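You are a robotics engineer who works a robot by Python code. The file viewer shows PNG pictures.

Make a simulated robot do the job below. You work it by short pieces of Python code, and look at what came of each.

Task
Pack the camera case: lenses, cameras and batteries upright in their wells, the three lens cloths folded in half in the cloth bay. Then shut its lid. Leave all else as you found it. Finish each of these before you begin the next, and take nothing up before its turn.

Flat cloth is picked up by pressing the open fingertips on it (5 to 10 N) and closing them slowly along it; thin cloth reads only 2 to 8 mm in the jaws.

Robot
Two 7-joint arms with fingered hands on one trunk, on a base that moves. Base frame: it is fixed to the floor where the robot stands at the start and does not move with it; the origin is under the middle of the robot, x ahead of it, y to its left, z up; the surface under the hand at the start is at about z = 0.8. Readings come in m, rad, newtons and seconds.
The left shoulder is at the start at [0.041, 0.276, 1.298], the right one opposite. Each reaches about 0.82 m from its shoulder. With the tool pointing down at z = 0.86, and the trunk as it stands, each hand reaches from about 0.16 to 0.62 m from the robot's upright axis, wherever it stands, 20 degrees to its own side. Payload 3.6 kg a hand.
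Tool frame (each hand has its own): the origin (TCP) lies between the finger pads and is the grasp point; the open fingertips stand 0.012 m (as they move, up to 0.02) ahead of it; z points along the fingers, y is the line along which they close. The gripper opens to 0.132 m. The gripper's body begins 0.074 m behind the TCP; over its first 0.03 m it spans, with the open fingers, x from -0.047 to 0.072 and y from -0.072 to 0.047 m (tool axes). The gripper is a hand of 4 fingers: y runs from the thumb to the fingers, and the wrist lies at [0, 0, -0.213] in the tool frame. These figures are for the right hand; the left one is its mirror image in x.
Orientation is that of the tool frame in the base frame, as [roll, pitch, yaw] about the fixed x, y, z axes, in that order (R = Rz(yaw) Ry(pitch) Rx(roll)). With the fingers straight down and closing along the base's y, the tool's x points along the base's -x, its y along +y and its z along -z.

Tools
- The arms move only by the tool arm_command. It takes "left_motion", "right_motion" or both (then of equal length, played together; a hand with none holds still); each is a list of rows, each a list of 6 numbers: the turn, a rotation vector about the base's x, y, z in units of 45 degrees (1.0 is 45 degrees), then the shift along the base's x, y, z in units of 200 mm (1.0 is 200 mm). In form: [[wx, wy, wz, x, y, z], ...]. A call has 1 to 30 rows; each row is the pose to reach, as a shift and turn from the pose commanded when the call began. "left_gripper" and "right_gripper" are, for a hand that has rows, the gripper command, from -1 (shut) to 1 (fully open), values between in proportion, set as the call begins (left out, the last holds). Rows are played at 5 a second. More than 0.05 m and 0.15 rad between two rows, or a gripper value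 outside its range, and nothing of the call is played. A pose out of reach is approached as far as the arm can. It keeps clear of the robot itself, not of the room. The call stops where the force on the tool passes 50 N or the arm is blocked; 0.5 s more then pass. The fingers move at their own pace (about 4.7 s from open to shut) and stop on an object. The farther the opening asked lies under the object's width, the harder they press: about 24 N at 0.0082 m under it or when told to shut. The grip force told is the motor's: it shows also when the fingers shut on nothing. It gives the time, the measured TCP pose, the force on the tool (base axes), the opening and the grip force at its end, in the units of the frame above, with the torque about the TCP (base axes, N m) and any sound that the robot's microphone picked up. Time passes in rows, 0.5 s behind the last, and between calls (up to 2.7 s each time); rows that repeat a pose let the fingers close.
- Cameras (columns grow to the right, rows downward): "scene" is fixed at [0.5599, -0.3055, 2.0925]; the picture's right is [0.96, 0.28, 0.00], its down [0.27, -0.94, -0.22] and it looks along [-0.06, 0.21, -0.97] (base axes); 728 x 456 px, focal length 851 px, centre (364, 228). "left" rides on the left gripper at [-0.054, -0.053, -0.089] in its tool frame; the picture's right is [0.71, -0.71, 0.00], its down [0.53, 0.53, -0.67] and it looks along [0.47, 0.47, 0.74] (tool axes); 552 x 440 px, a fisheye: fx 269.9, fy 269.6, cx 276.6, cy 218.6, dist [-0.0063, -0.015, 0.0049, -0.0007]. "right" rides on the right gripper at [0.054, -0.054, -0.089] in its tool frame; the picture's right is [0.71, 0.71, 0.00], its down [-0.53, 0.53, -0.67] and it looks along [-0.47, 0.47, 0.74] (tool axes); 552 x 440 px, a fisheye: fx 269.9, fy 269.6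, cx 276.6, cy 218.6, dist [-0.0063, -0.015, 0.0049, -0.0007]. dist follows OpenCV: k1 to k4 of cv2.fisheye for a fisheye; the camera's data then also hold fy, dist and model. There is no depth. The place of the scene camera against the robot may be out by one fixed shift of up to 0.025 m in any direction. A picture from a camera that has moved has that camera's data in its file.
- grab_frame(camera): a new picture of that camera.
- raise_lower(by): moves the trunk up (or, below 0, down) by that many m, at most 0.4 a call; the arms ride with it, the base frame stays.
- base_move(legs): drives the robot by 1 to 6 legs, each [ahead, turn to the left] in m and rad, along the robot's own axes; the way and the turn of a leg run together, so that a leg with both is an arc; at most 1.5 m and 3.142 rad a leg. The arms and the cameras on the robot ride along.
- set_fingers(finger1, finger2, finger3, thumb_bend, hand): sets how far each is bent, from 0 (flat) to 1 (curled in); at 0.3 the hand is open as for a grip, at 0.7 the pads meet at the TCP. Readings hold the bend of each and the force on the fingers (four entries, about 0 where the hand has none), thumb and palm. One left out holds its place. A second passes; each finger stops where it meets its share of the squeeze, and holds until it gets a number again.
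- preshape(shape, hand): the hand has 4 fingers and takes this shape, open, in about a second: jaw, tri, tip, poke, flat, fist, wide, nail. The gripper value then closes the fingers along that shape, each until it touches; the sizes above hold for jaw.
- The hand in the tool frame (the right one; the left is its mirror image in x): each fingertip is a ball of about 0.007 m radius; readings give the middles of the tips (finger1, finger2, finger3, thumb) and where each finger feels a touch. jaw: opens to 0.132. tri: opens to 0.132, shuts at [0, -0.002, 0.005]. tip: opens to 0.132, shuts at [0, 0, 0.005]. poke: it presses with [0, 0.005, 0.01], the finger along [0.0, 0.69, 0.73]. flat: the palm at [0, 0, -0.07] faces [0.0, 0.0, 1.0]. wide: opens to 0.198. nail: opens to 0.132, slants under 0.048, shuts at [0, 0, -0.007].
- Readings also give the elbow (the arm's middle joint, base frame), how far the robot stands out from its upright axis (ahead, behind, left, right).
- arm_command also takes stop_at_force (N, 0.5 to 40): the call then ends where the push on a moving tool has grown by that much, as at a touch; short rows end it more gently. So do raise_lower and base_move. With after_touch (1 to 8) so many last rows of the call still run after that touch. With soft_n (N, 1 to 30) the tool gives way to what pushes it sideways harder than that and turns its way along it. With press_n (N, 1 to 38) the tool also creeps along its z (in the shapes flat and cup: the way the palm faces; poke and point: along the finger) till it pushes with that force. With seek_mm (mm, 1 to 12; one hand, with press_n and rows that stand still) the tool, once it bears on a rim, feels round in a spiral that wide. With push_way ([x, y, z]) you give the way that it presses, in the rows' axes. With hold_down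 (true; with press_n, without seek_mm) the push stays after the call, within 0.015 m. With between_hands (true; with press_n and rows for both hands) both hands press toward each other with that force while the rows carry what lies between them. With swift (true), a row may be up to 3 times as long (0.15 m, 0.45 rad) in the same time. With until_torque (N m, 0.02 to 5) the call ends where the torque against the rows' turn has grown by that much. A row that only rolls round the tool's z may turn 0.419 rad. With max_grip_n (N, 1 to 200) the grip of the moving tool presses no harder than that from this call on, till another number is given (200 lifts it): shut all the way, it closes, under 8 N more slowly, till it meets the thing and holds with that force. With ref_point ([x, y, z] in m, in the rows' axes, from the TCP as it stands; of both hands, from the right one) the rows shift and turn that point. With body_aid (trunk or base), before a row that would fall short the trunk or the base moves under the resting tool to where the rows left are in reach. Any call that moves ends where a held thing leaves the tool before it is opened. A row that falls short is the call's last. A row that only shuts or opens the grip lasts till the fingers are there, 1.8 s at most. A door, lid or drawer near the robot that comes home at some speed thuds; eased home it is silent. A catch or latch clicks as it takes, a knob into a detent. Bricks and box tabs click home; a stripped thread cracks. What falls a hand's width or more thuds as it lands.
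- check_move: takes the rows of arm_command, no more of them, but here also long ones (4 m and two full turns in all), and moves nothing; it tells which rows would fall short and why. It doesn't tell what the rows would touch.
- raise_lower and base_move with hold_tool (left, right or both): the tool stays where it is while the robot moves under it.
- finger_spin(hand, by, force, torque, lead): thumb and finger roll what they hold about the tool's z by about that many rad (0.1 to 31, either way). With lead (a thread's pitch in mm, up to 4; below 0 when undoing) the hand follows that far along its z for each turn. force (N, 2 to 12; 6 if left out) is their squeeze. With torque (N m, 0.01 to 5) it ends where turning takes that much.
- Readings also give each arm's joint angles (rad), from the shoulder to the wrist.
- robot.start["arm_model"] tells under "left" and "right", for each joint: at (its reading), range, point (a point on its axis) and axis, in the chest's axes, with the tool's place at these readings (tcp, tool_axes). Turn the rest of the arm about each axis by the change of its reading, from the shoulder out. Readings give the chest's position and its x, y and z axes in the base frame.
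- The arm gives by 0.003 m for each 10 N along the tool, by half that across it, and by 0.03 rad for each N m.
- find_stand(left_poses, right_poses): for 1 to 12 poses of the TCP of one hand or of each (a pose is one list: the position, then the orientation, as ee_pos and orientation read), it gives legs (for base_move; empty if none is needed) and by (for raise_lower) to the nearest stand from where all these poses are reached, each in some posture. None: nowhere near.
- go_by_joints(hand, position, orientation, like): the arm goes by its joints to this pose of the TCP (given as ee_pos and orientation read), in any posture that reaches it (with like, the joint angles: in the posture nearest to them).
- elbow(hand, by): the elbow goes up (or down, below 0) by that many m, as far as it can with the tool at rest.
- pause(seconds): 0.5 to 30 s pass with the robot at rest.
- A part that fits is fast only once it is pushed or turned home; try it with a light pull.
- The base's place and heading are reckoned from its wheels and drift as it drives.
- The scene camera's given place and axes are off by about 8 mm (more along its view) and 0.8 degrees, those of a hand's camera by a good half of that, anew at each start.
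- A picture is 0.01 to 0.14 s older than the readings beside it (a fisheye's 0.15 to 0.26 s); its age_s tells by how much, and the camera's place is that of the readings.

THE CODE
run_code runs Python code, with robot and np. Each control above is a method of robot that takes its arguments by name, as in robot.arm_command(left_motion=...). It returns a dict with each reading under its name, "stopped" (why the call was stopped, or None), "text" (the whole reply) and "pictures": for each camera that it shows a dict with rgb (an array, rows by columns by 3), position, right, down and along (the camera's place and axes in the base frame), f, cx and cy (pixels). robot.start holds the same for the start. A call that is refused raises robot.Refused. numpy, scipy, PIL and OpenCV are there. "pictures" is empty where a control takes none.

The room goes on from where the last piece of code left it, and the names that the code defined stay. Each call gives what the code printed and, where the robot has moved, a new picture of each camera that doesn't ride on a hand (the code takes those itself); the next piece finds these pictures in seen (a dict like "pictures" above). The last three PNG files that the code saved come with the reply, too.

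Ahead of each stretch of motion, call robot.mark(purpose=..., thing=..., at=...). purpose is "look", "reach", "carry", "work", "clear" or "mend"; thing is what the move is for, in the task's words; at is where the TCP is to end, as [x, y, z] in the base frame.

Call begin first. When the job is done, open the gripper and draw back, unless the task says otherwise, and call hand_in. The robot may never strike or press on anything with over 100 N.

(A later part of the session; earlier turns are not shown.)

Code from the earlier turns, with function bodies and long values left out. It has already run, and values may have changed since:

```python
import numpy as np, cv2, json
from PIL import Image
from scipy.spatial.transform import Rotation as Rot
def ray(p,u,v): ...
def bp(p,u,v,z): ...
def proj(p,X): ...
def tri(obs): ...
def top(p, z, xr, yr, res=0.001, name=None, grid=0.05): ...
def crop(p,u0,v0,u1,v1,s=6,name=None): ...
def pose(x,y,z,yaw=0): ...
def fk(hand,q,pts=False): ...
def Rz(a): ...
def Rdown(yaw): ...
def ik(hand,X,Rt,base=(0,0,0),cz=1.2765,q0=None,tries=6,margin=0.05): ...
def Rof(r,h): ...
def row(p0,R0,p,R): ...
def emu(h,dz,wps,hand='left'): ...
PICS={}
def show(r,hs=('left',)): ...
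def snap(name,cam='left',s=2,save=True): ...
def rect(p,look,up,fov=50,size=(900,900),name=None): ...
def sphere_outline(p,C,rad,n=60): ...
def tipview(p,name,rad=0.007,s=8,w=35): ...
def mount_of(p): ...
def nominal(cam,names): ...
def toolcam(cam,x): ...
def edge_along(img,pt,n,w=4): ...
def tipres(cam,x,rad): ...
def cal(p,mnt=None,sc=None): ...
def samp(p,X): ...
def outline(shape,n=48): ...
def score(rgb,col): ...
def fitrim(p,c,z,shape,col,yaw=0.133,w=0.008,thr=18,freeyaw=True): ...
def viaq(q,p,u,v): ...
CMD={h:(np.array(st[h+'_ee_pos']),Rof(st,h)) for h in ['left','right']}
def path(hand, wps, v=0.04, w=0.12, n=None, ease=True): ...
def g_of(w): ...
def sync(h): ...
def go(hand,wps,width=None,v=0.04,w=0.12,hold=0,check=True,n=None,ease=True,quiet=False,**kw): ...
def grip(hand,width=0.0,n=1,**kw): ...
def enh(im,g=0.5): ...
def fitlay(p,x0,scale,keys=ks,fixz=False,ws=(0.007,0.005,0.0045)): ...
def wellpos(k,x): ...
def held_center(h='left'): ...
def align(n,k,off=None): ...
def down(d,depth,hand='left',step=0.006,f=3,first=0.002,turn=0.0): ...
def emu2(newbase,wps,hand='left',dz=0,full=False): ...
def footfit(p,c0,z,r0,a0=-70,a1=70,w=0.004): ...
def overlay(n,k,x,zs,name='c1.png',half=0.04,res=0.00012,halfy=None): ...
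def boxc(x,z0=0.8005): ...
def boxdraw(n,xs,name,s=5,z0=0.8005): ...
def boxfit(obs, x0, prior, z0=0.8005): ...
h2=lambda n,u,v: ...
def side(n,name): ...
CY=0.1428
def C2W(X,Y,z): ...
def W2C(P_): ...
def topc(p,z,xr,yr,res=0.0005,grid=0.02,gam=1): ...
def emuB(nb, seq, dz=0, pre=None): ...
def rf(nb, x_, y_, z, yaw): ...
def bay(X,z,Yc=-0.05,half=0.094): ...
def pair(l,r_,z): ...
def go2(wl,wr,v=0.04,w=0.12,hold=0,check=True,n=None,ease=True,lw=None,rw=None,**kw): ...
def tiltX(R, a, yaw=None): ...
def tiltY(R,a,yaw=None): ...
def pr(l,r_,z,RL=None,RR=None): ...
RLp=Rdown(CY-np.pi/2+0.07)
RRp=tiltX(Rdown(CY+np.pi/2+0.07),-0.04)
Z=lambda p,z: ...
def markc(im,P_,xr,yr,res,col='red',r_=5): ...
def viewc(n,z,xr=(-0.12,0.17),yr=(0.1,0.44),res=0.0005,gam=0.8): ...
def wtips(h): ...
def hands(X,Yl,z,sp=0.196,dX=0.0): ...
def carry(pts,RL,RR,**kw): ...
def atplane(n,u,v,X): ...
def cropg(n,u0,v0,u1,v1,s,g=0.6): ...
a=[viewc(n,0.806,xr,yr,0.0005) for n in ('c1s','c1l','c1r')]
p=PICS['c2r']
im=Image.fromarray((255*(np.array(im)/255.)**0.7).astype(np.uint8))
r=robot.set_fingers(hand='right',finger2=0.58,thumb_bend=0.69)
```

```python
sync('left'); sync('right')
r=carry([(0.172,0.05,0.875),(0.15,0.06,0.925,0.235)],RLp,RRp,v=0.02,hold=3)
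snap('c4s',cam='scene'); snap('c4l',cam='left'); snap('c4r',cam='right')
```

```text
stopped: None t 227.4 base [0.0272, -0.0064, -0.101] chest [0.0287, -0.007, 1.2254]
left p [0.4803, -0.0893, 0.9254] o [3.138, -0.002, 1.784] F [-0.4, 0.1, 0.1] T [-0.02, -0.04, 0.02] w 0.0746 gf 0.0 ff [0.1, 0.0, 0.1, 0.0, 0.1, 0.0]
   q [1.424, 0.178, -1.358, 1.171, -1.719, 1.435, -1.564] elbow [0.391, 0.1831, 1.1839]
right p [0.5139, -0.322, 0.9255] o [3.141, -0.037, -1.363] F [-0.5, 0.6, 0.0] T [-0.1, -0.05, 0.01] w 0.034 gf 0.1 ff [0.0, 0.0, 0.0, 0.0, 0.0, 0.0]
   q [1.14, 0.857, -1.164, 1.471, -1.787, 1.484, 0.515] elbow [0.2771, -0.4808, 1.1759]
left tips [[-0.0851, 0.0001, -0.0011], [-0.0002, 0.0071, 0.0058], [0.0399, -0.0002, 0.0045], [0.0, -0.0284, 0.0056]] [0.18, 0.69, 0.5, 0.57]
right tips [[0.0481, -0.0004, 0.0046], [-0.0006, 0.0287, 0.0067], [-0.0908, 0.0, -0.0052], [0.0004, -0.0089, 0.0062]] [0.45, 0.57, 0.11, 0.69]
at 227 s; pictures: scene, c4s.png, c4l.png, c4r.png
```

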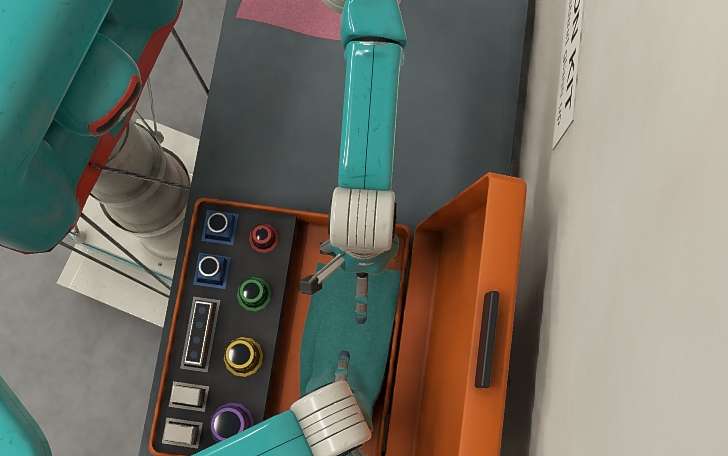

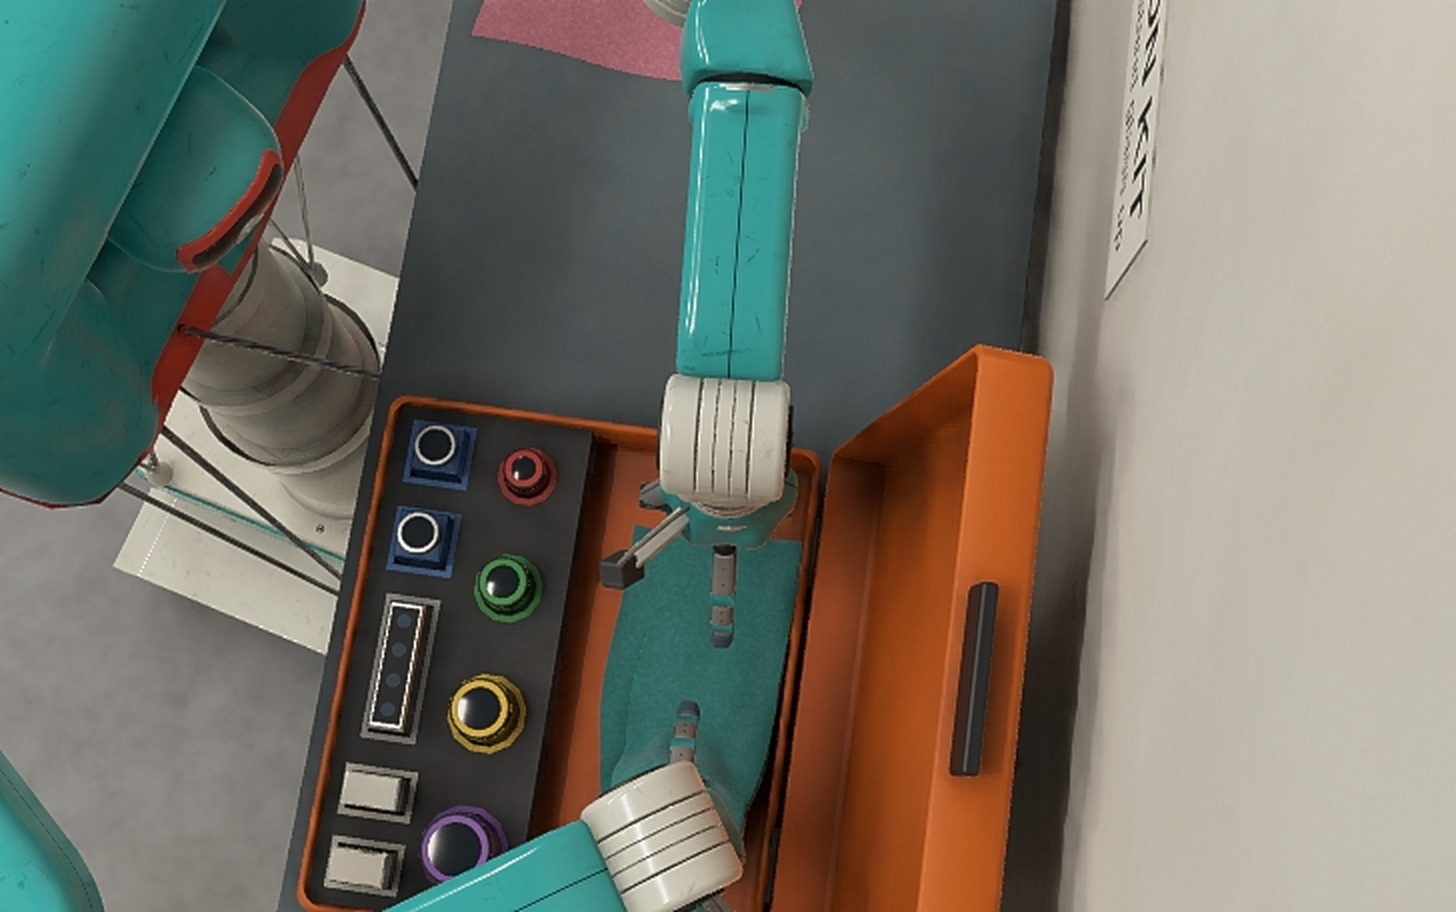

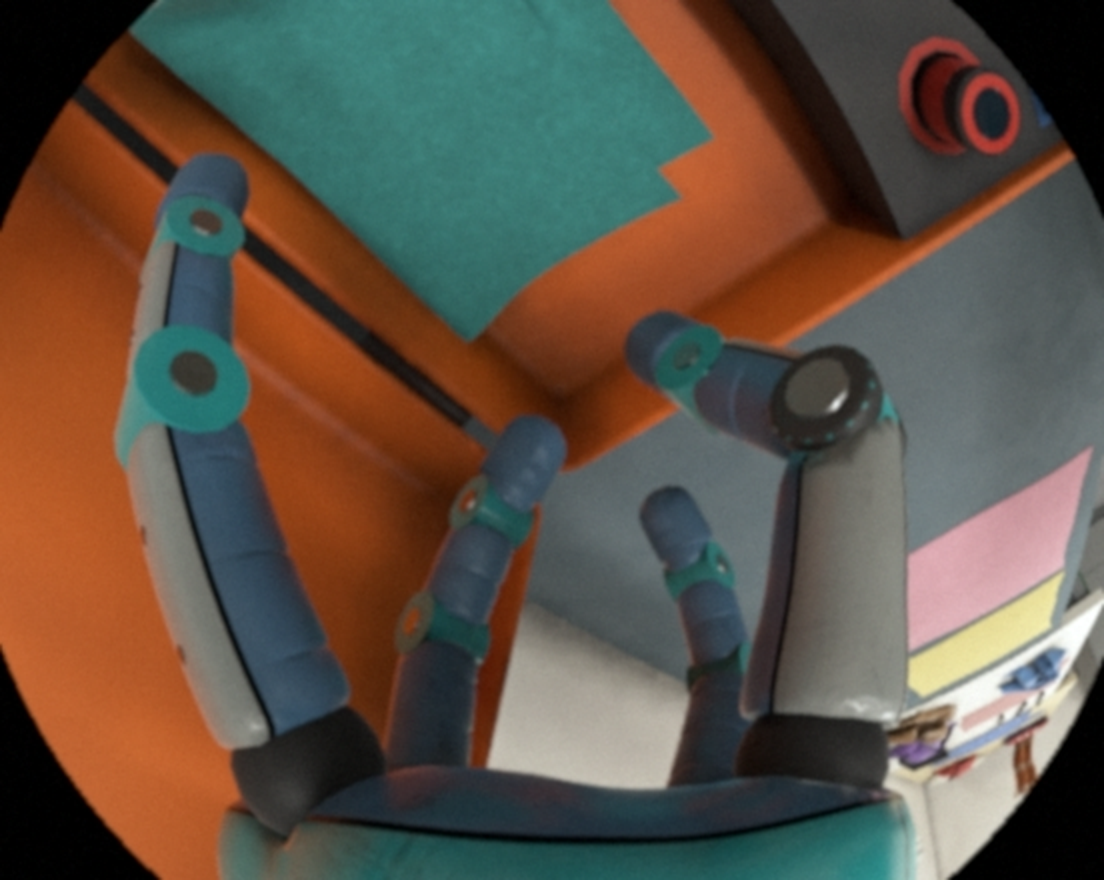

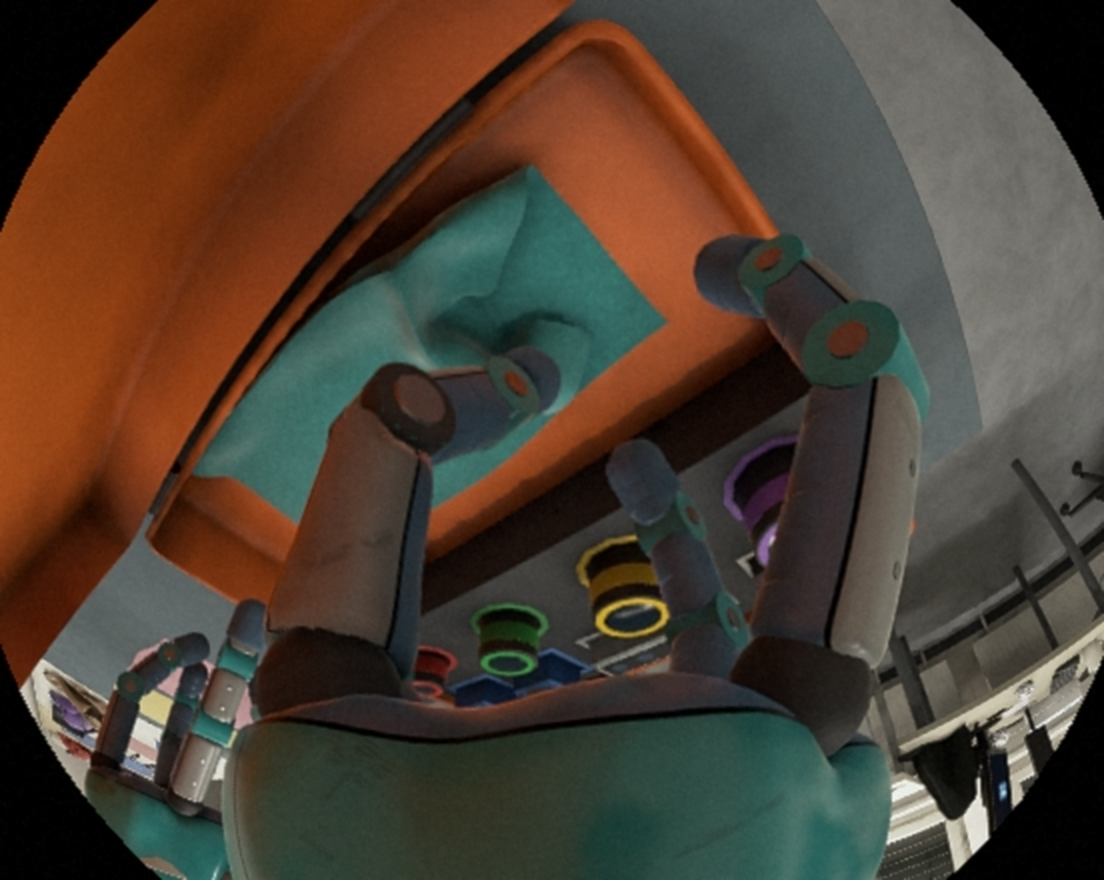

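```python
xr=(0.03,0.23); yr=(-0.25,0.12)
for i,n in enumerate(('c4s','c4r')): Image.fromarray(viewc(n,0.807,xr,yr,0.0003,gam=0.7)).save(f'w{i}.png')
p=PICS['c4r']; im=Image.fromarray(p['rgb']).crop((150,70,350,250)).resize((1200,1080),Image.BICUBIC)
x=np.array(im).astype(float); x=np.clip((x-20)*1.8,0,255); Image.fromarray(x.astype(np.uint8)).save('v2.png')
```

```text
at 227 s; pictures: w0.png, w1.png, v2.png
```

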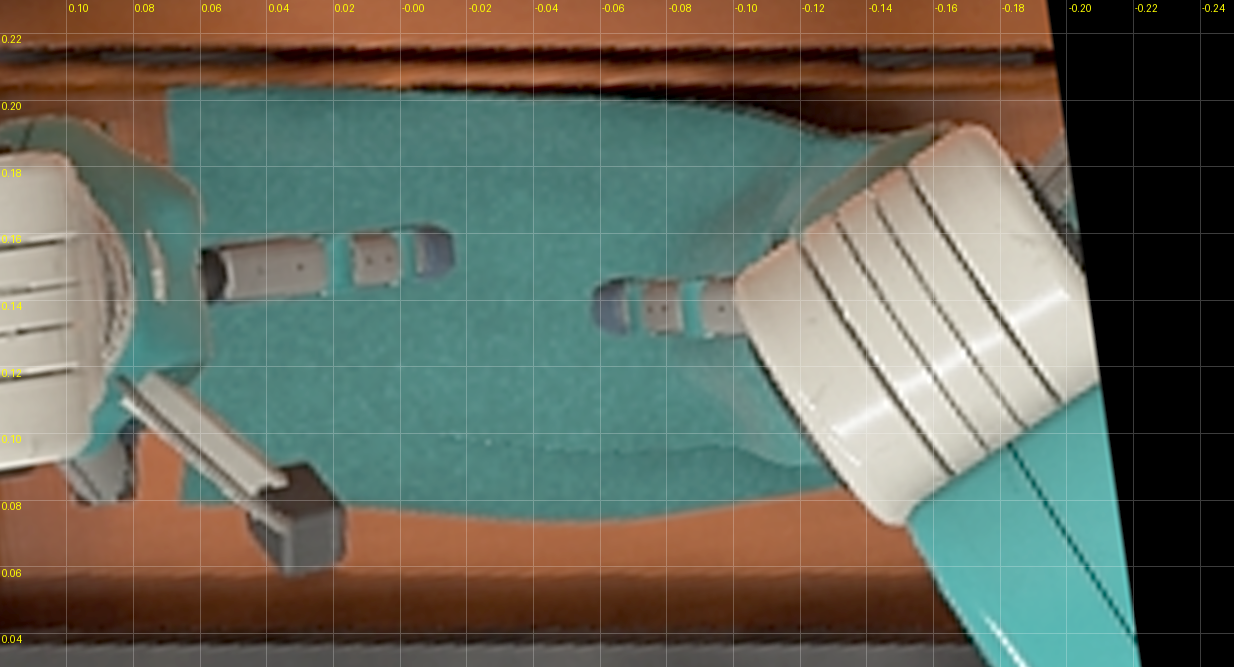

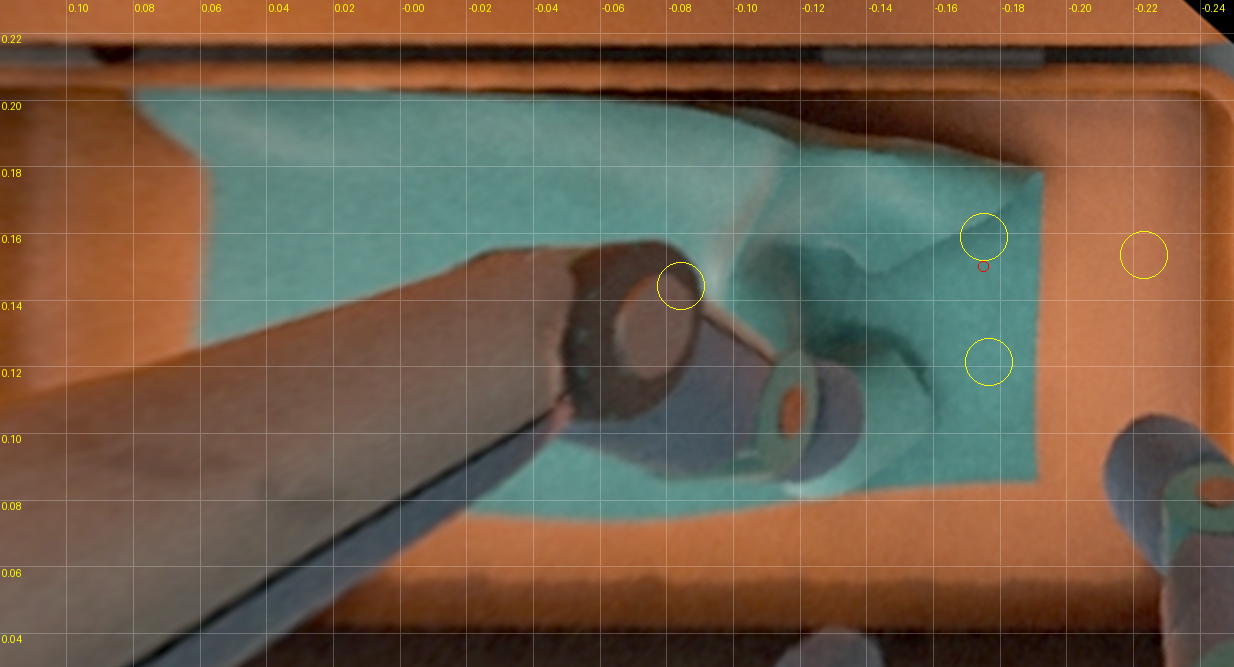

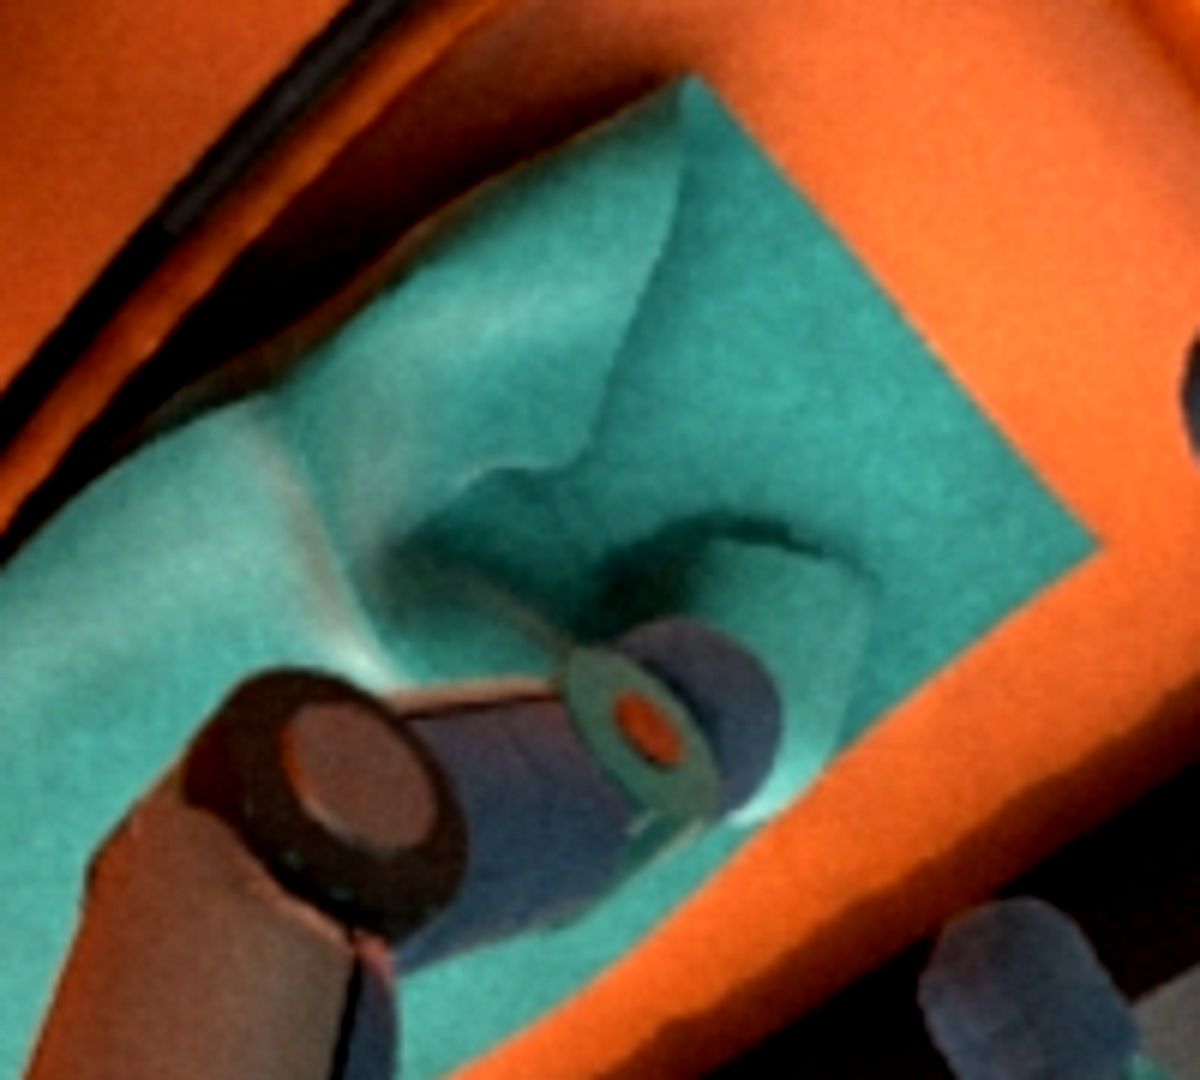

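```python
def big(n,box,s,name,g=1.8,o=20):
    im=Image.fromarray(PICS[n]['rgb']).crop(box).resize(((box[2]-box[0])*s,(box[3]-box[1])*s),Image.BICUBIC)
    x=np.clip((np.array(im).astype(float)-o)*g,0,255); Image.fromarray(x.astype(np.uint8)).save(name)
big('c3r',(210,110,410,290),6,'v2.png',g=1.6)
big('c4s',(280,330,410,450),9,'v3.png',g=2.0)
```

```text
at 227 s; pictures: v2.png, v3.png
```

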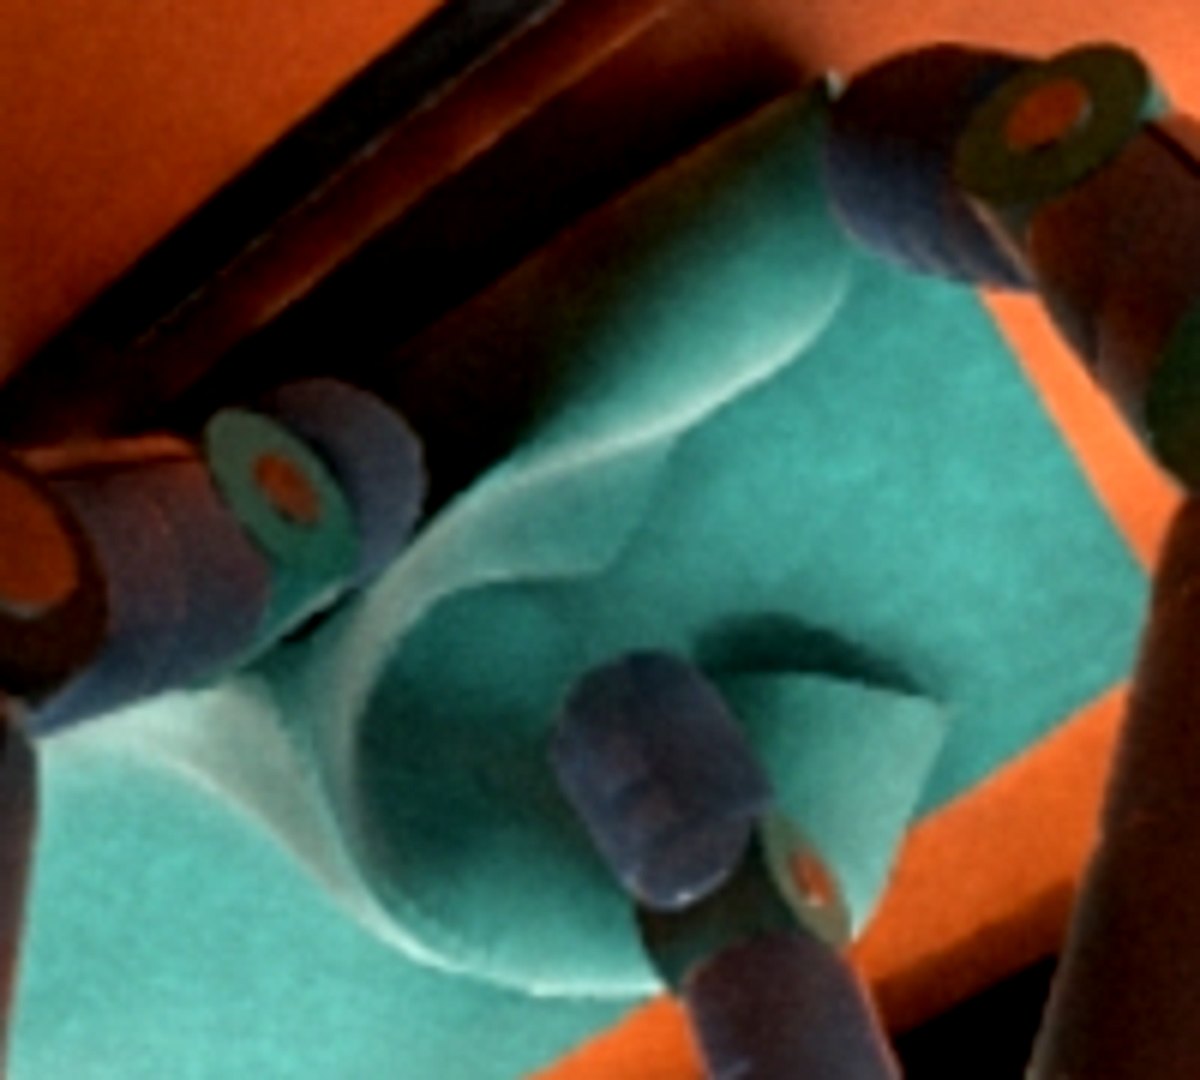

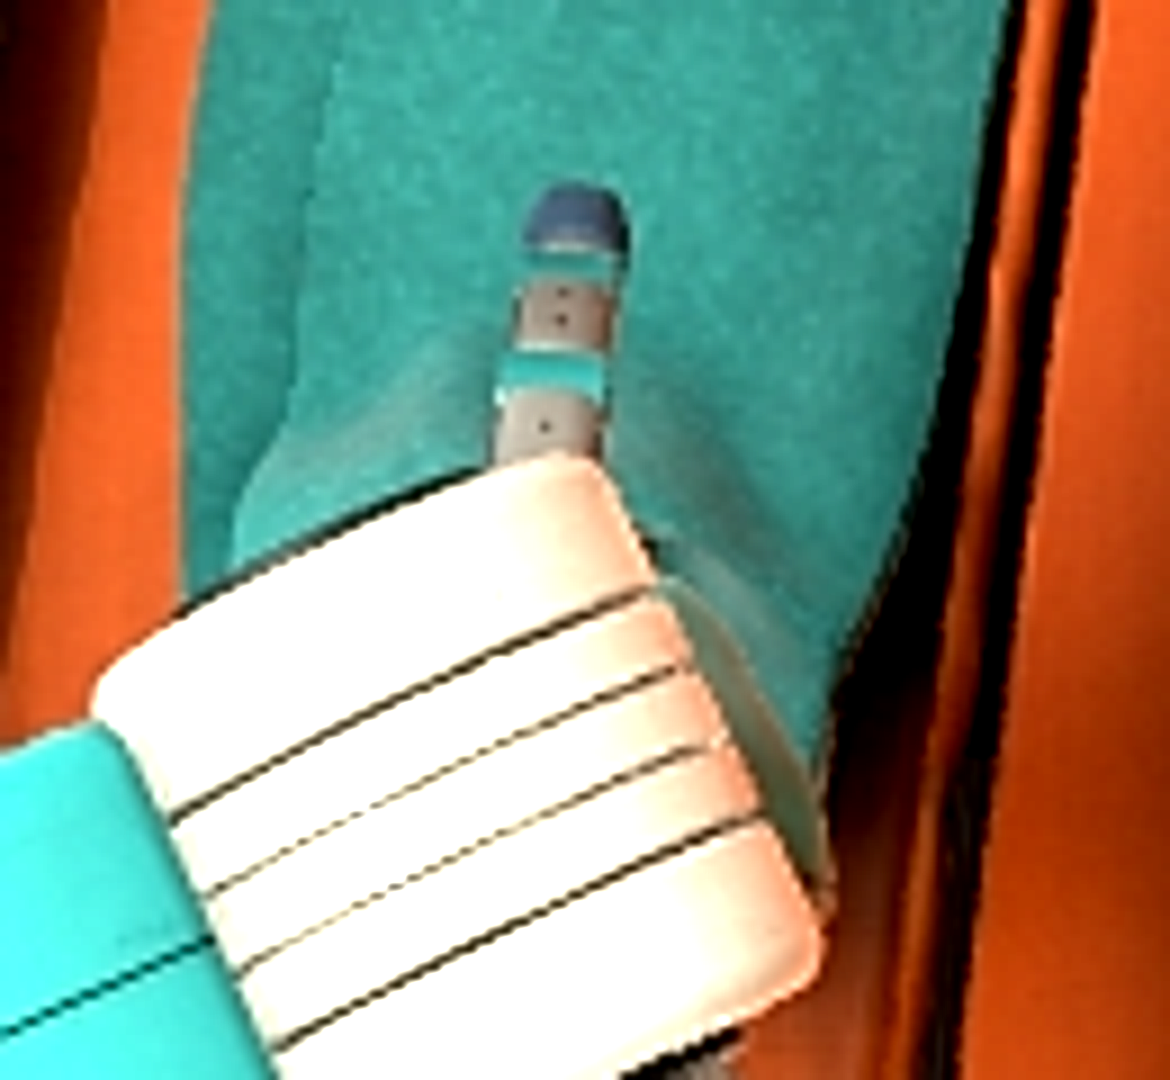

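```python
A,B=cal('c3r'),cal('c4r')
def u3(u,v): return (210+(u+.5)/6-.5,110+(v+.5)/6-.5)
def u4(u,v): return (150+(u+.5)/6-.5,70+(v+.5)/6-.5)
for nm,a_,b_ in [('corner',(952,712),(877,580)),('kink',(605,570),(583,462)),('foldend',(832,75),(692,75)),('flap apex',(790,673),(730,543))]:
    X,e=tri([(A,*u3(*a_)),(B,*u4(*b_))]); print(nm,np.round(W2C(X),4),np.round(e,4),'| on floor',np.round(W2C(bp(A,*u3(*a_),0.808)),4),np.round(W2C(bp(B,*u4(*b_),0.808)),4))
print('bottom corner',W2C(bp(B,*u4(1102,545),0.806)))
print(W2C(A['position']),W2C(B['position']))
print(Rot.from_matrix(RRp).as_euler('xyz'),Rot.from_matrix(RLp).as_euler('xyz'))
```

```text
corner [ 0.1086 -0.1644  0.8174] [0.0003 0.0003] | on floor [ 0.0987 -0.162   0.808 ] [ 0.104  -0.1619  0.808 ]
kink [ 0.1496 -0.1463  0.8159] [0. 0.] | on floor [ 0.144  -0.1433  0.808 ] [ 0.1473 -0.1433  0.808 ]
foldend [ 0.1795 -0.1931  0.8175] [0.0008 0.0008] | on floor [ 0.1746 -0.1924  0.808 ] [ 0.1785 -0.1926  0.808 ]
flap apex [ 0.1278 -0.1537  0.8191] [0.0001 0.0001] | on floor [ 0.1179 -0.1504  0.808 ] [ 0.1233 -0.1499  0.808 ]
bottom corner [ 0.08532044 -0.19104016  0.806     ]
[ 0.23820535 -0.19162103  0.94172847] [ 0.20860687 -0.22181606  1.01842847]
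[ 3.13879345 -0.03990199 -1.35794047] [3.14159265 0.         1.78359633]
at 227 s; pictures: none, as the robot has not moved
```

```python
def Ry_(a): return Rot.from_rotvec([0,a,0]).as_matrix()
RA=Rdown(CY+np.pi/2+0.4)@Ry_(-0.4)
print('x axis in case frame',Rz(-CY)@RA[:,0],'z',Rz(-CY)@RA[:,2])
T1=np.array([0.073,0,0.005])
def tipat(X,Y,z,R,T=T1): return C2W(X,Y,z)-R@T
seq=[(tipat(0.160,-0.146,0.875,RA),RA),(tipat(0.161,-0.142,0.838,RA),RA),(tipat(0.161,-0.142,0.815,RA),RA),(tipat(0.183,-0.177,0.815,RA),RA)]
for p,R in seq: print('TCP',W2C(p).round(3),'cam',W2C(p+R@[0.054,-0.054,-0.089]).round(3),'wrist',W2C(p+R@[0,0,-0.213]).round(3))
rows,_=path('right',seq,0.03,0.1); print(robot.check_move(right_motion=rows)['text'][:400])
```

```text
x axis in case frame [ 0.35867805 -0.84835335 -0.38941834] z [-0.15164665  0.35867805 -0.92106099]
TCP [ 0.135 -0.086  0.908] cam [ 0.217 -0.143  0.969] wrist [ 0.167 -0.162  1.104]
TCP [ 0.136 -0.082  0.871] cam [ 0.218 -0.139  0.932] wrist [ 0.168 -0.158  1.067]
TCP [ 0.136 -0.082  0.848] cam [ 0.218 -0.139  0.909] wrist [ 0.168 -0.158  1.044]
TCP [ 0.158 -0.117  0.848] cam [ 0.24  -0.174  0.909] wrist [ 0.19  -0.193  1.044]
every row is in reach
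right fingertips at the last pose, as now bent (base frame): [[0.535, -0.3, 0.825], [0.488, -0.276, 0.842], [0.471, -0.193, 0.888], [0.52, -0.257, 0.842]]
at 227 s; pictures: scene
```

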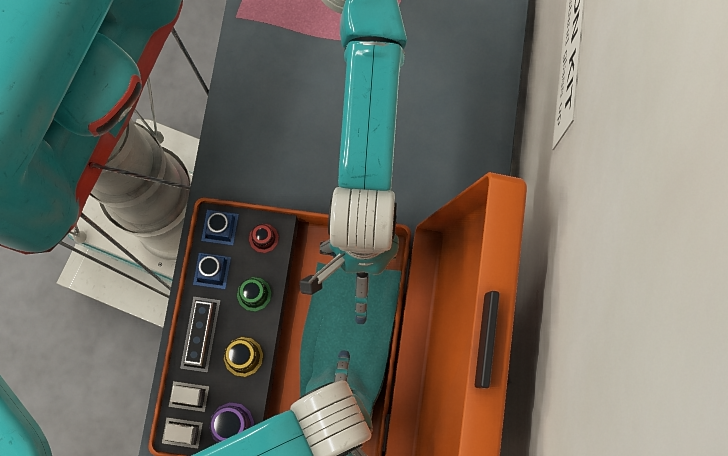

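```python
robot.mark(purpose='mend',thing='teal lens cloth (tucked edge)',at=[float(v) for v in seq[2][0]])
r=robot.set_fingers(hand='right',finger1=0.3)
r=go('right',seq[:2],v=0.02,w=0.08,hold=3)
print(r['right_fingertips'],r['right_bend'],[W2C(t).round(3) for t in wtips('right')])
snap('c5s',cam='scene'); snap('c5r',cam='right')
Image.fromarray(viewc('c5r',0.812,xr,yr,0.0003,gam=0.7)).save('w1.png')
```

```text
stopped: None t 231.6 base [0.0272, -0.0064, -0.101] chest [0.0287, -0.007, 1.2254]
right p [0.4858, -0.2317, 0.8709] o [-3.142, 0.401, -1.028] F [0.3, 0.8, 0.2] T [-0.13, 0.06, 0.06] w 0.0581 gf 0.1 ff [0.1, 0.1, 0.1, 0.0, 0.1, 0.1]
   q [1.012, 0.682, -1.082, 1.262, -1.515, 1.405, 0.017] elbow [0.282, -0.4461, 1.1201]
[[0.0735, 0.0001, 0.0053], [-0.0006, 0.0287, 0.0067], [-0.0908, 0.0, -0.0052], [0.0004, -0.0089, 0.0062]] [0.3, 0.57, 0.11, 0.69] [array([ 0.16 , -0.142,  0.837]), array([ 0.107, -0.09 ,  0.865]), array([ 0.103, -0.007,  0.911]), array([ 0.142, -0.076,  0.865])]
at 232 s; pictures: scene, c5s.png, c5r.png, w1.png
```

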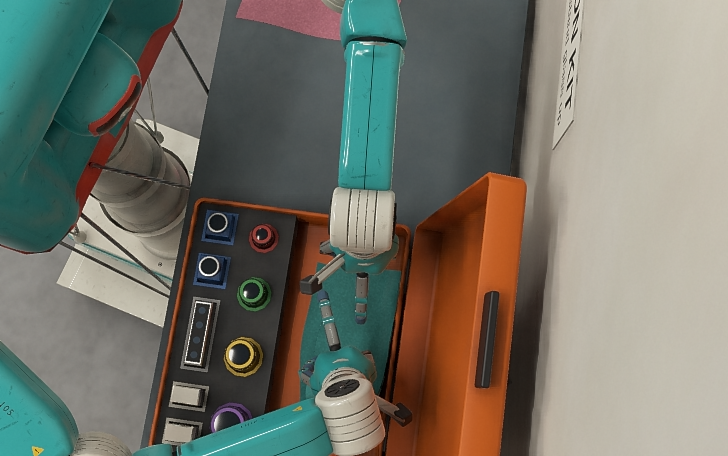

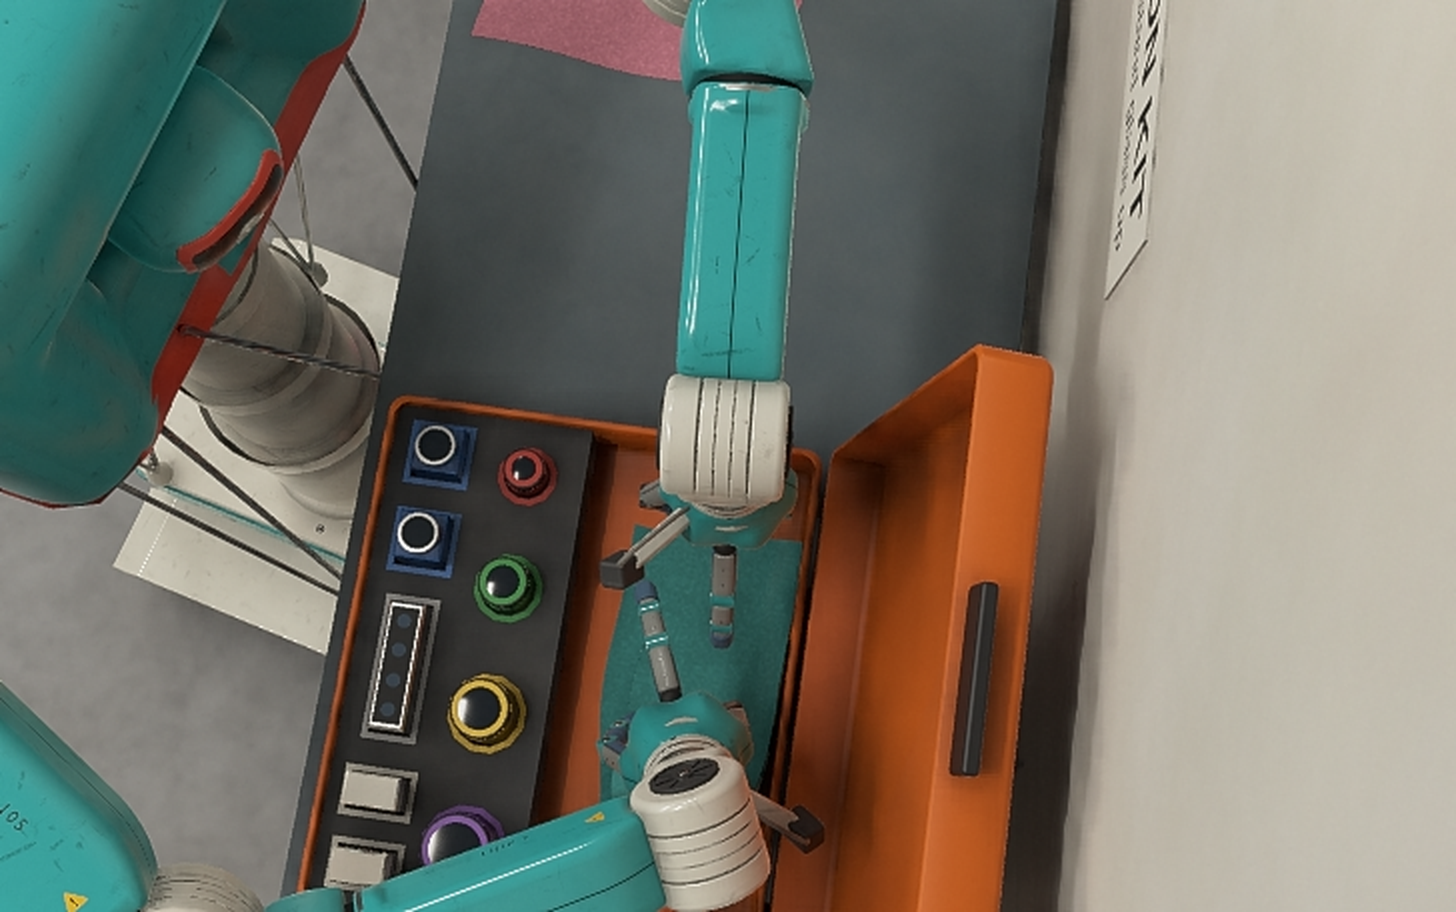

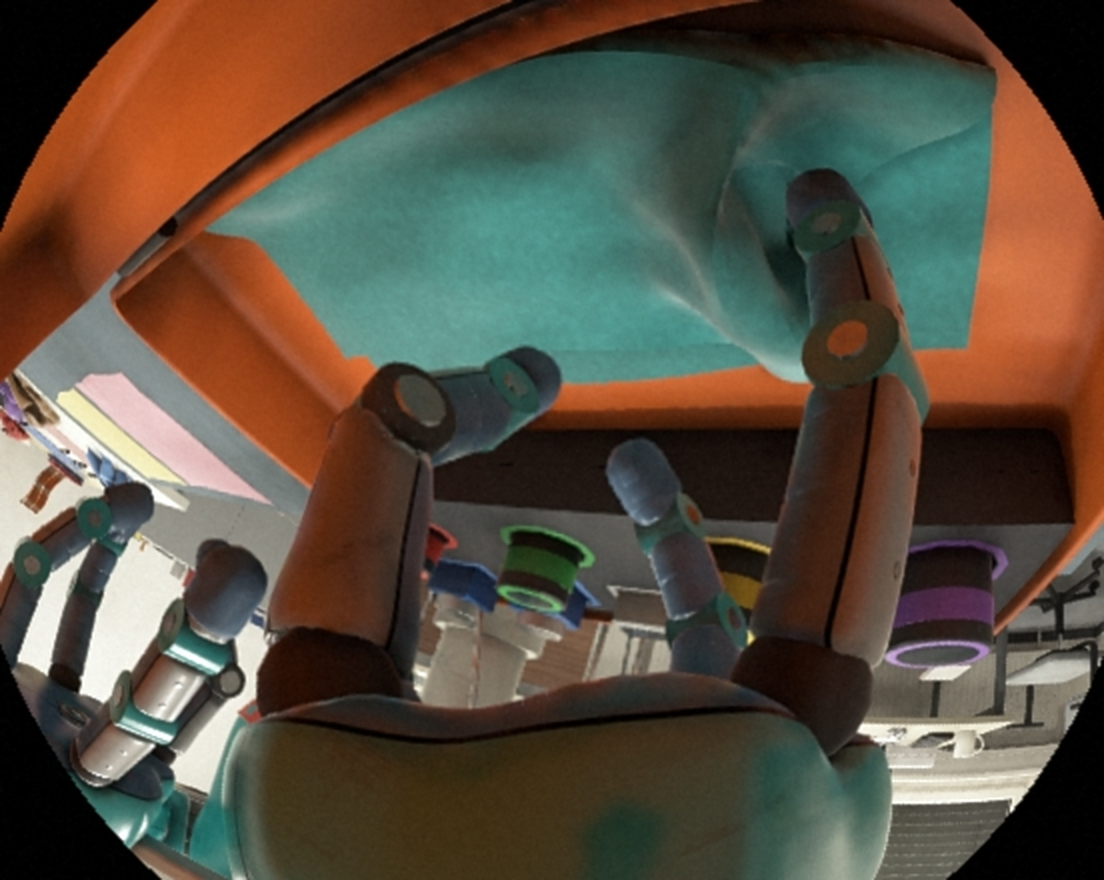

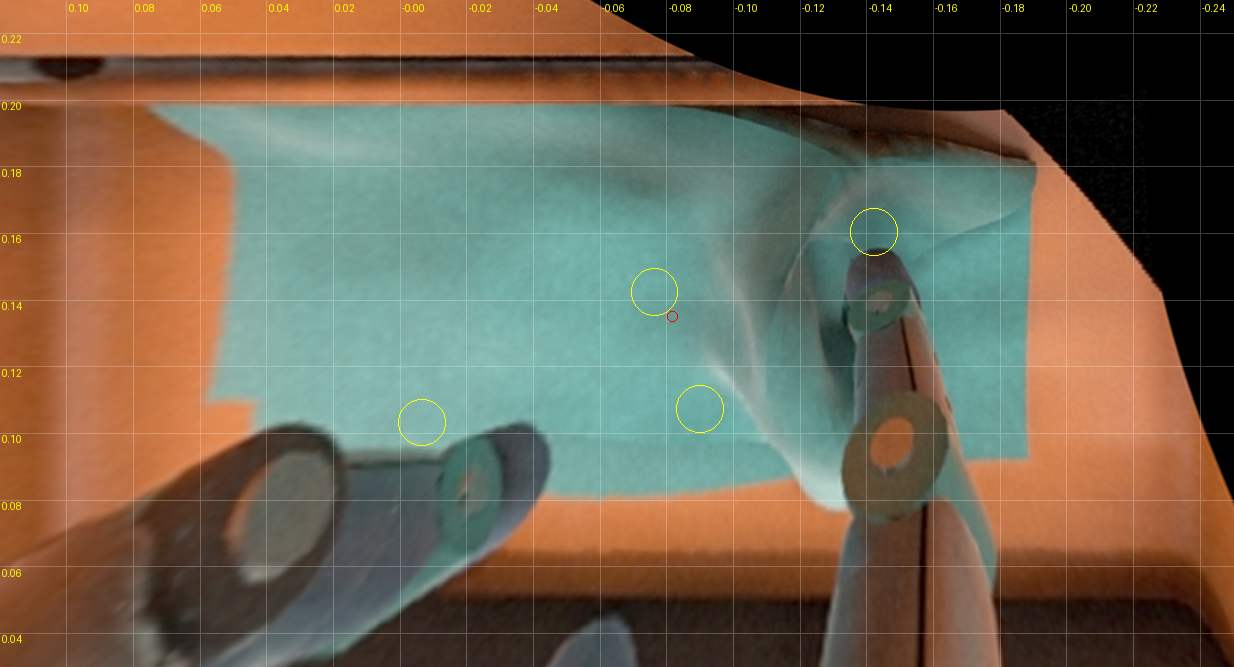

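```python
r=go('right',[(tipat(0.161,-0.142,0.822,RA),RA)],v=0.008,hold=0,stop_at_force=3)
r=robot.arm_command(right_motion=[[0]*6]*6,press_n=2.5,push_way=[0,0,-1]); show(r,('right',)); sync('right')
print(r['right_fingertips'],r['right_bend'],[W2C(t).round(3) for t in wtips('right')])
snap('c6r',cam='right')
```

```text
stopped: None t 232.9 base [0.0272, -0.0064, -0.101] chest [0.0287, -0.007, 1.2254]
right p [0.4859, -0.2322, 0.8549] o [-3.142, 0.401, -1.03] F [0.3, 1.2, -0.1] T [-0.17, 0.06, 0.06] w 0.0581 gf 0.1 ff [0.1, 0.0, 0.0, 0.0, 0.1, 0.0]
   q [0.997, 0.663, -1.093, 1.223, -1.525, 1.384, -0.009] elbow [0.2809, -0.442, 1.113]
stopped: None t 234.4 base [0.0272, -0.0064, -0.101] chest [0.0287, -0.007, 1.2254]
right p [0.4859, -0.2319, 0.849] o [-3.142, 0.401, -1.028] F [0.4, 0.8, 0.2] T [-0.13, 0.08, 0.05] w 0.0581 gf 0.0 ff [0.1, 0.1, 0.0, 0.0, 0.1, 0.1]
   q [0.991, 0.654, -1.098, 1.211, -1.529, 1.377, -0.017] elbow [0.281, -0.4399, 1.1099]
[[0.0735, 0.0001, 0.0053], [-0.0006, 0.0287, 0.0067], [-0.0908, 0.0, -0.0052], [0.0004, -0.0089, 0.0062]] [0.3, 0.57, 0.11, 0.69] [array([ 0.161, -0.142,  0.815]), array([ 0.107, -0.09 ,  0.843]), array([ 0.103, -0.007,  0.889]), array([ 0.143, -0.077,  0.843])]
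at 234 s; pictures: scene, c6r.png
```

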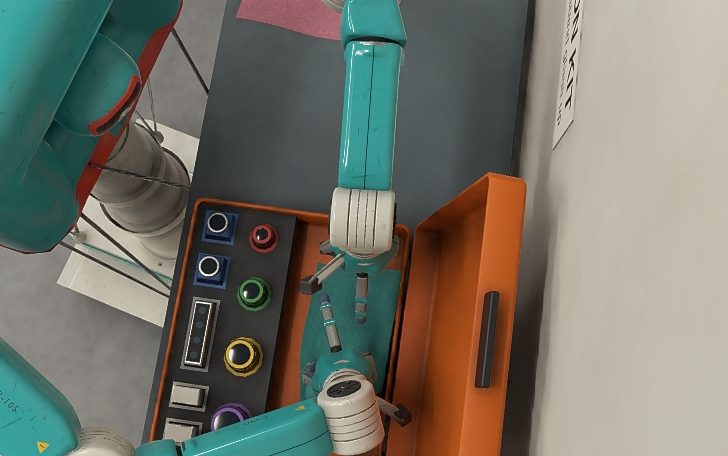

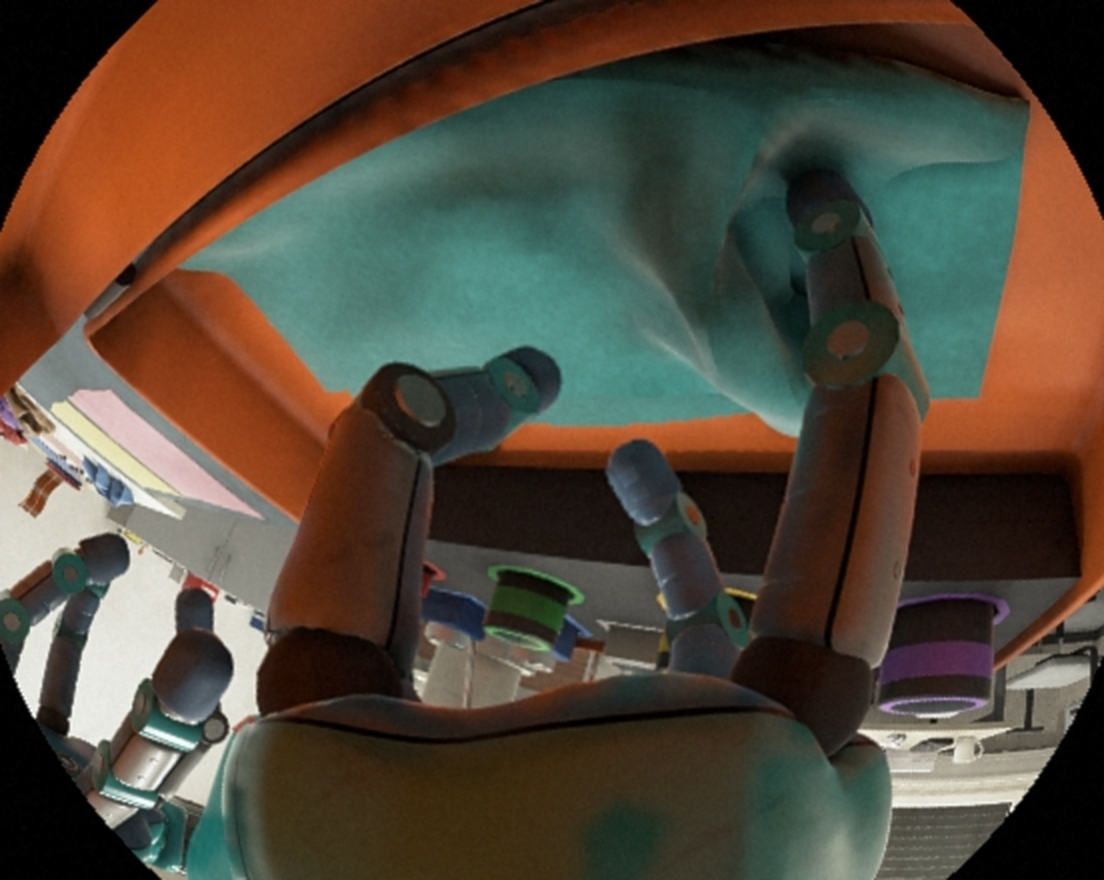

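```python
p0=CMD['right'][0].copy(); d=Rz(CY)@np.array([0.010,-0.017,0])
rows=[[0]*6]*4+[[0,0,0]+list(d*k/5/0.2) for k in range(1,6)]+[[0,0,0]+list(d/0.2)]*2
r=robot.arm_command(right_motion=rows,press_n=2,push_way=[0,0,-1]); show(r,('right',)); sync('right')
print(r['right_fingertips'],r['right_bend'],[W2C(t).round(3) for t in wtips('right')])
snap('c7r',cam='right')
Image.fromarray(viewc('c6r',0.806,xr,yr,0.0003,gam=0.7)).save('w0.png')
Image.fromarray(viewc('c7r',0.806,xr,yr,0.0003,gam=0.7)).save('w1.png')
```

```text
stopped: None t 237.0 base [0.0272, -0.0064, -0.101] chest [0.0284, -0.0069, 1.2254]
right p [0.4988, -0.2474, 0.8458] o [-3.142, 0.4, -1.03] F [-0.5, 1.0, 3.5] T [-0.29, -0.02, 0.01] w 0.0571 gf 0.1 ff [0.0, 0.1, 0.1, 0.1, 0.1, 0.1]
   q [1.005, 0.639, -1.093, 1.114, -1.517, 1.388, -0.096] elbow [0.2851, -0.4349, 1.112]
[[0.0714, -0.0001, 0.0064], [-0.0006, 0.0287, 0.0067], [-0.0908, 0.0, -0.0052], [0.0004, -0.0089, 0.0062]] [0.31, 0.57, 0.11, 0.69] [array([ 0.17 , -0.157,  0.812]), array([ 0.118, -0.107,  0.84 ]), array([ 0.114, -0.024,  0.886]), array([ 0.153, -0.094,  0.84 ])]
at 237 s; pictures: scene, c7r.png, w0.png, w1.png
```

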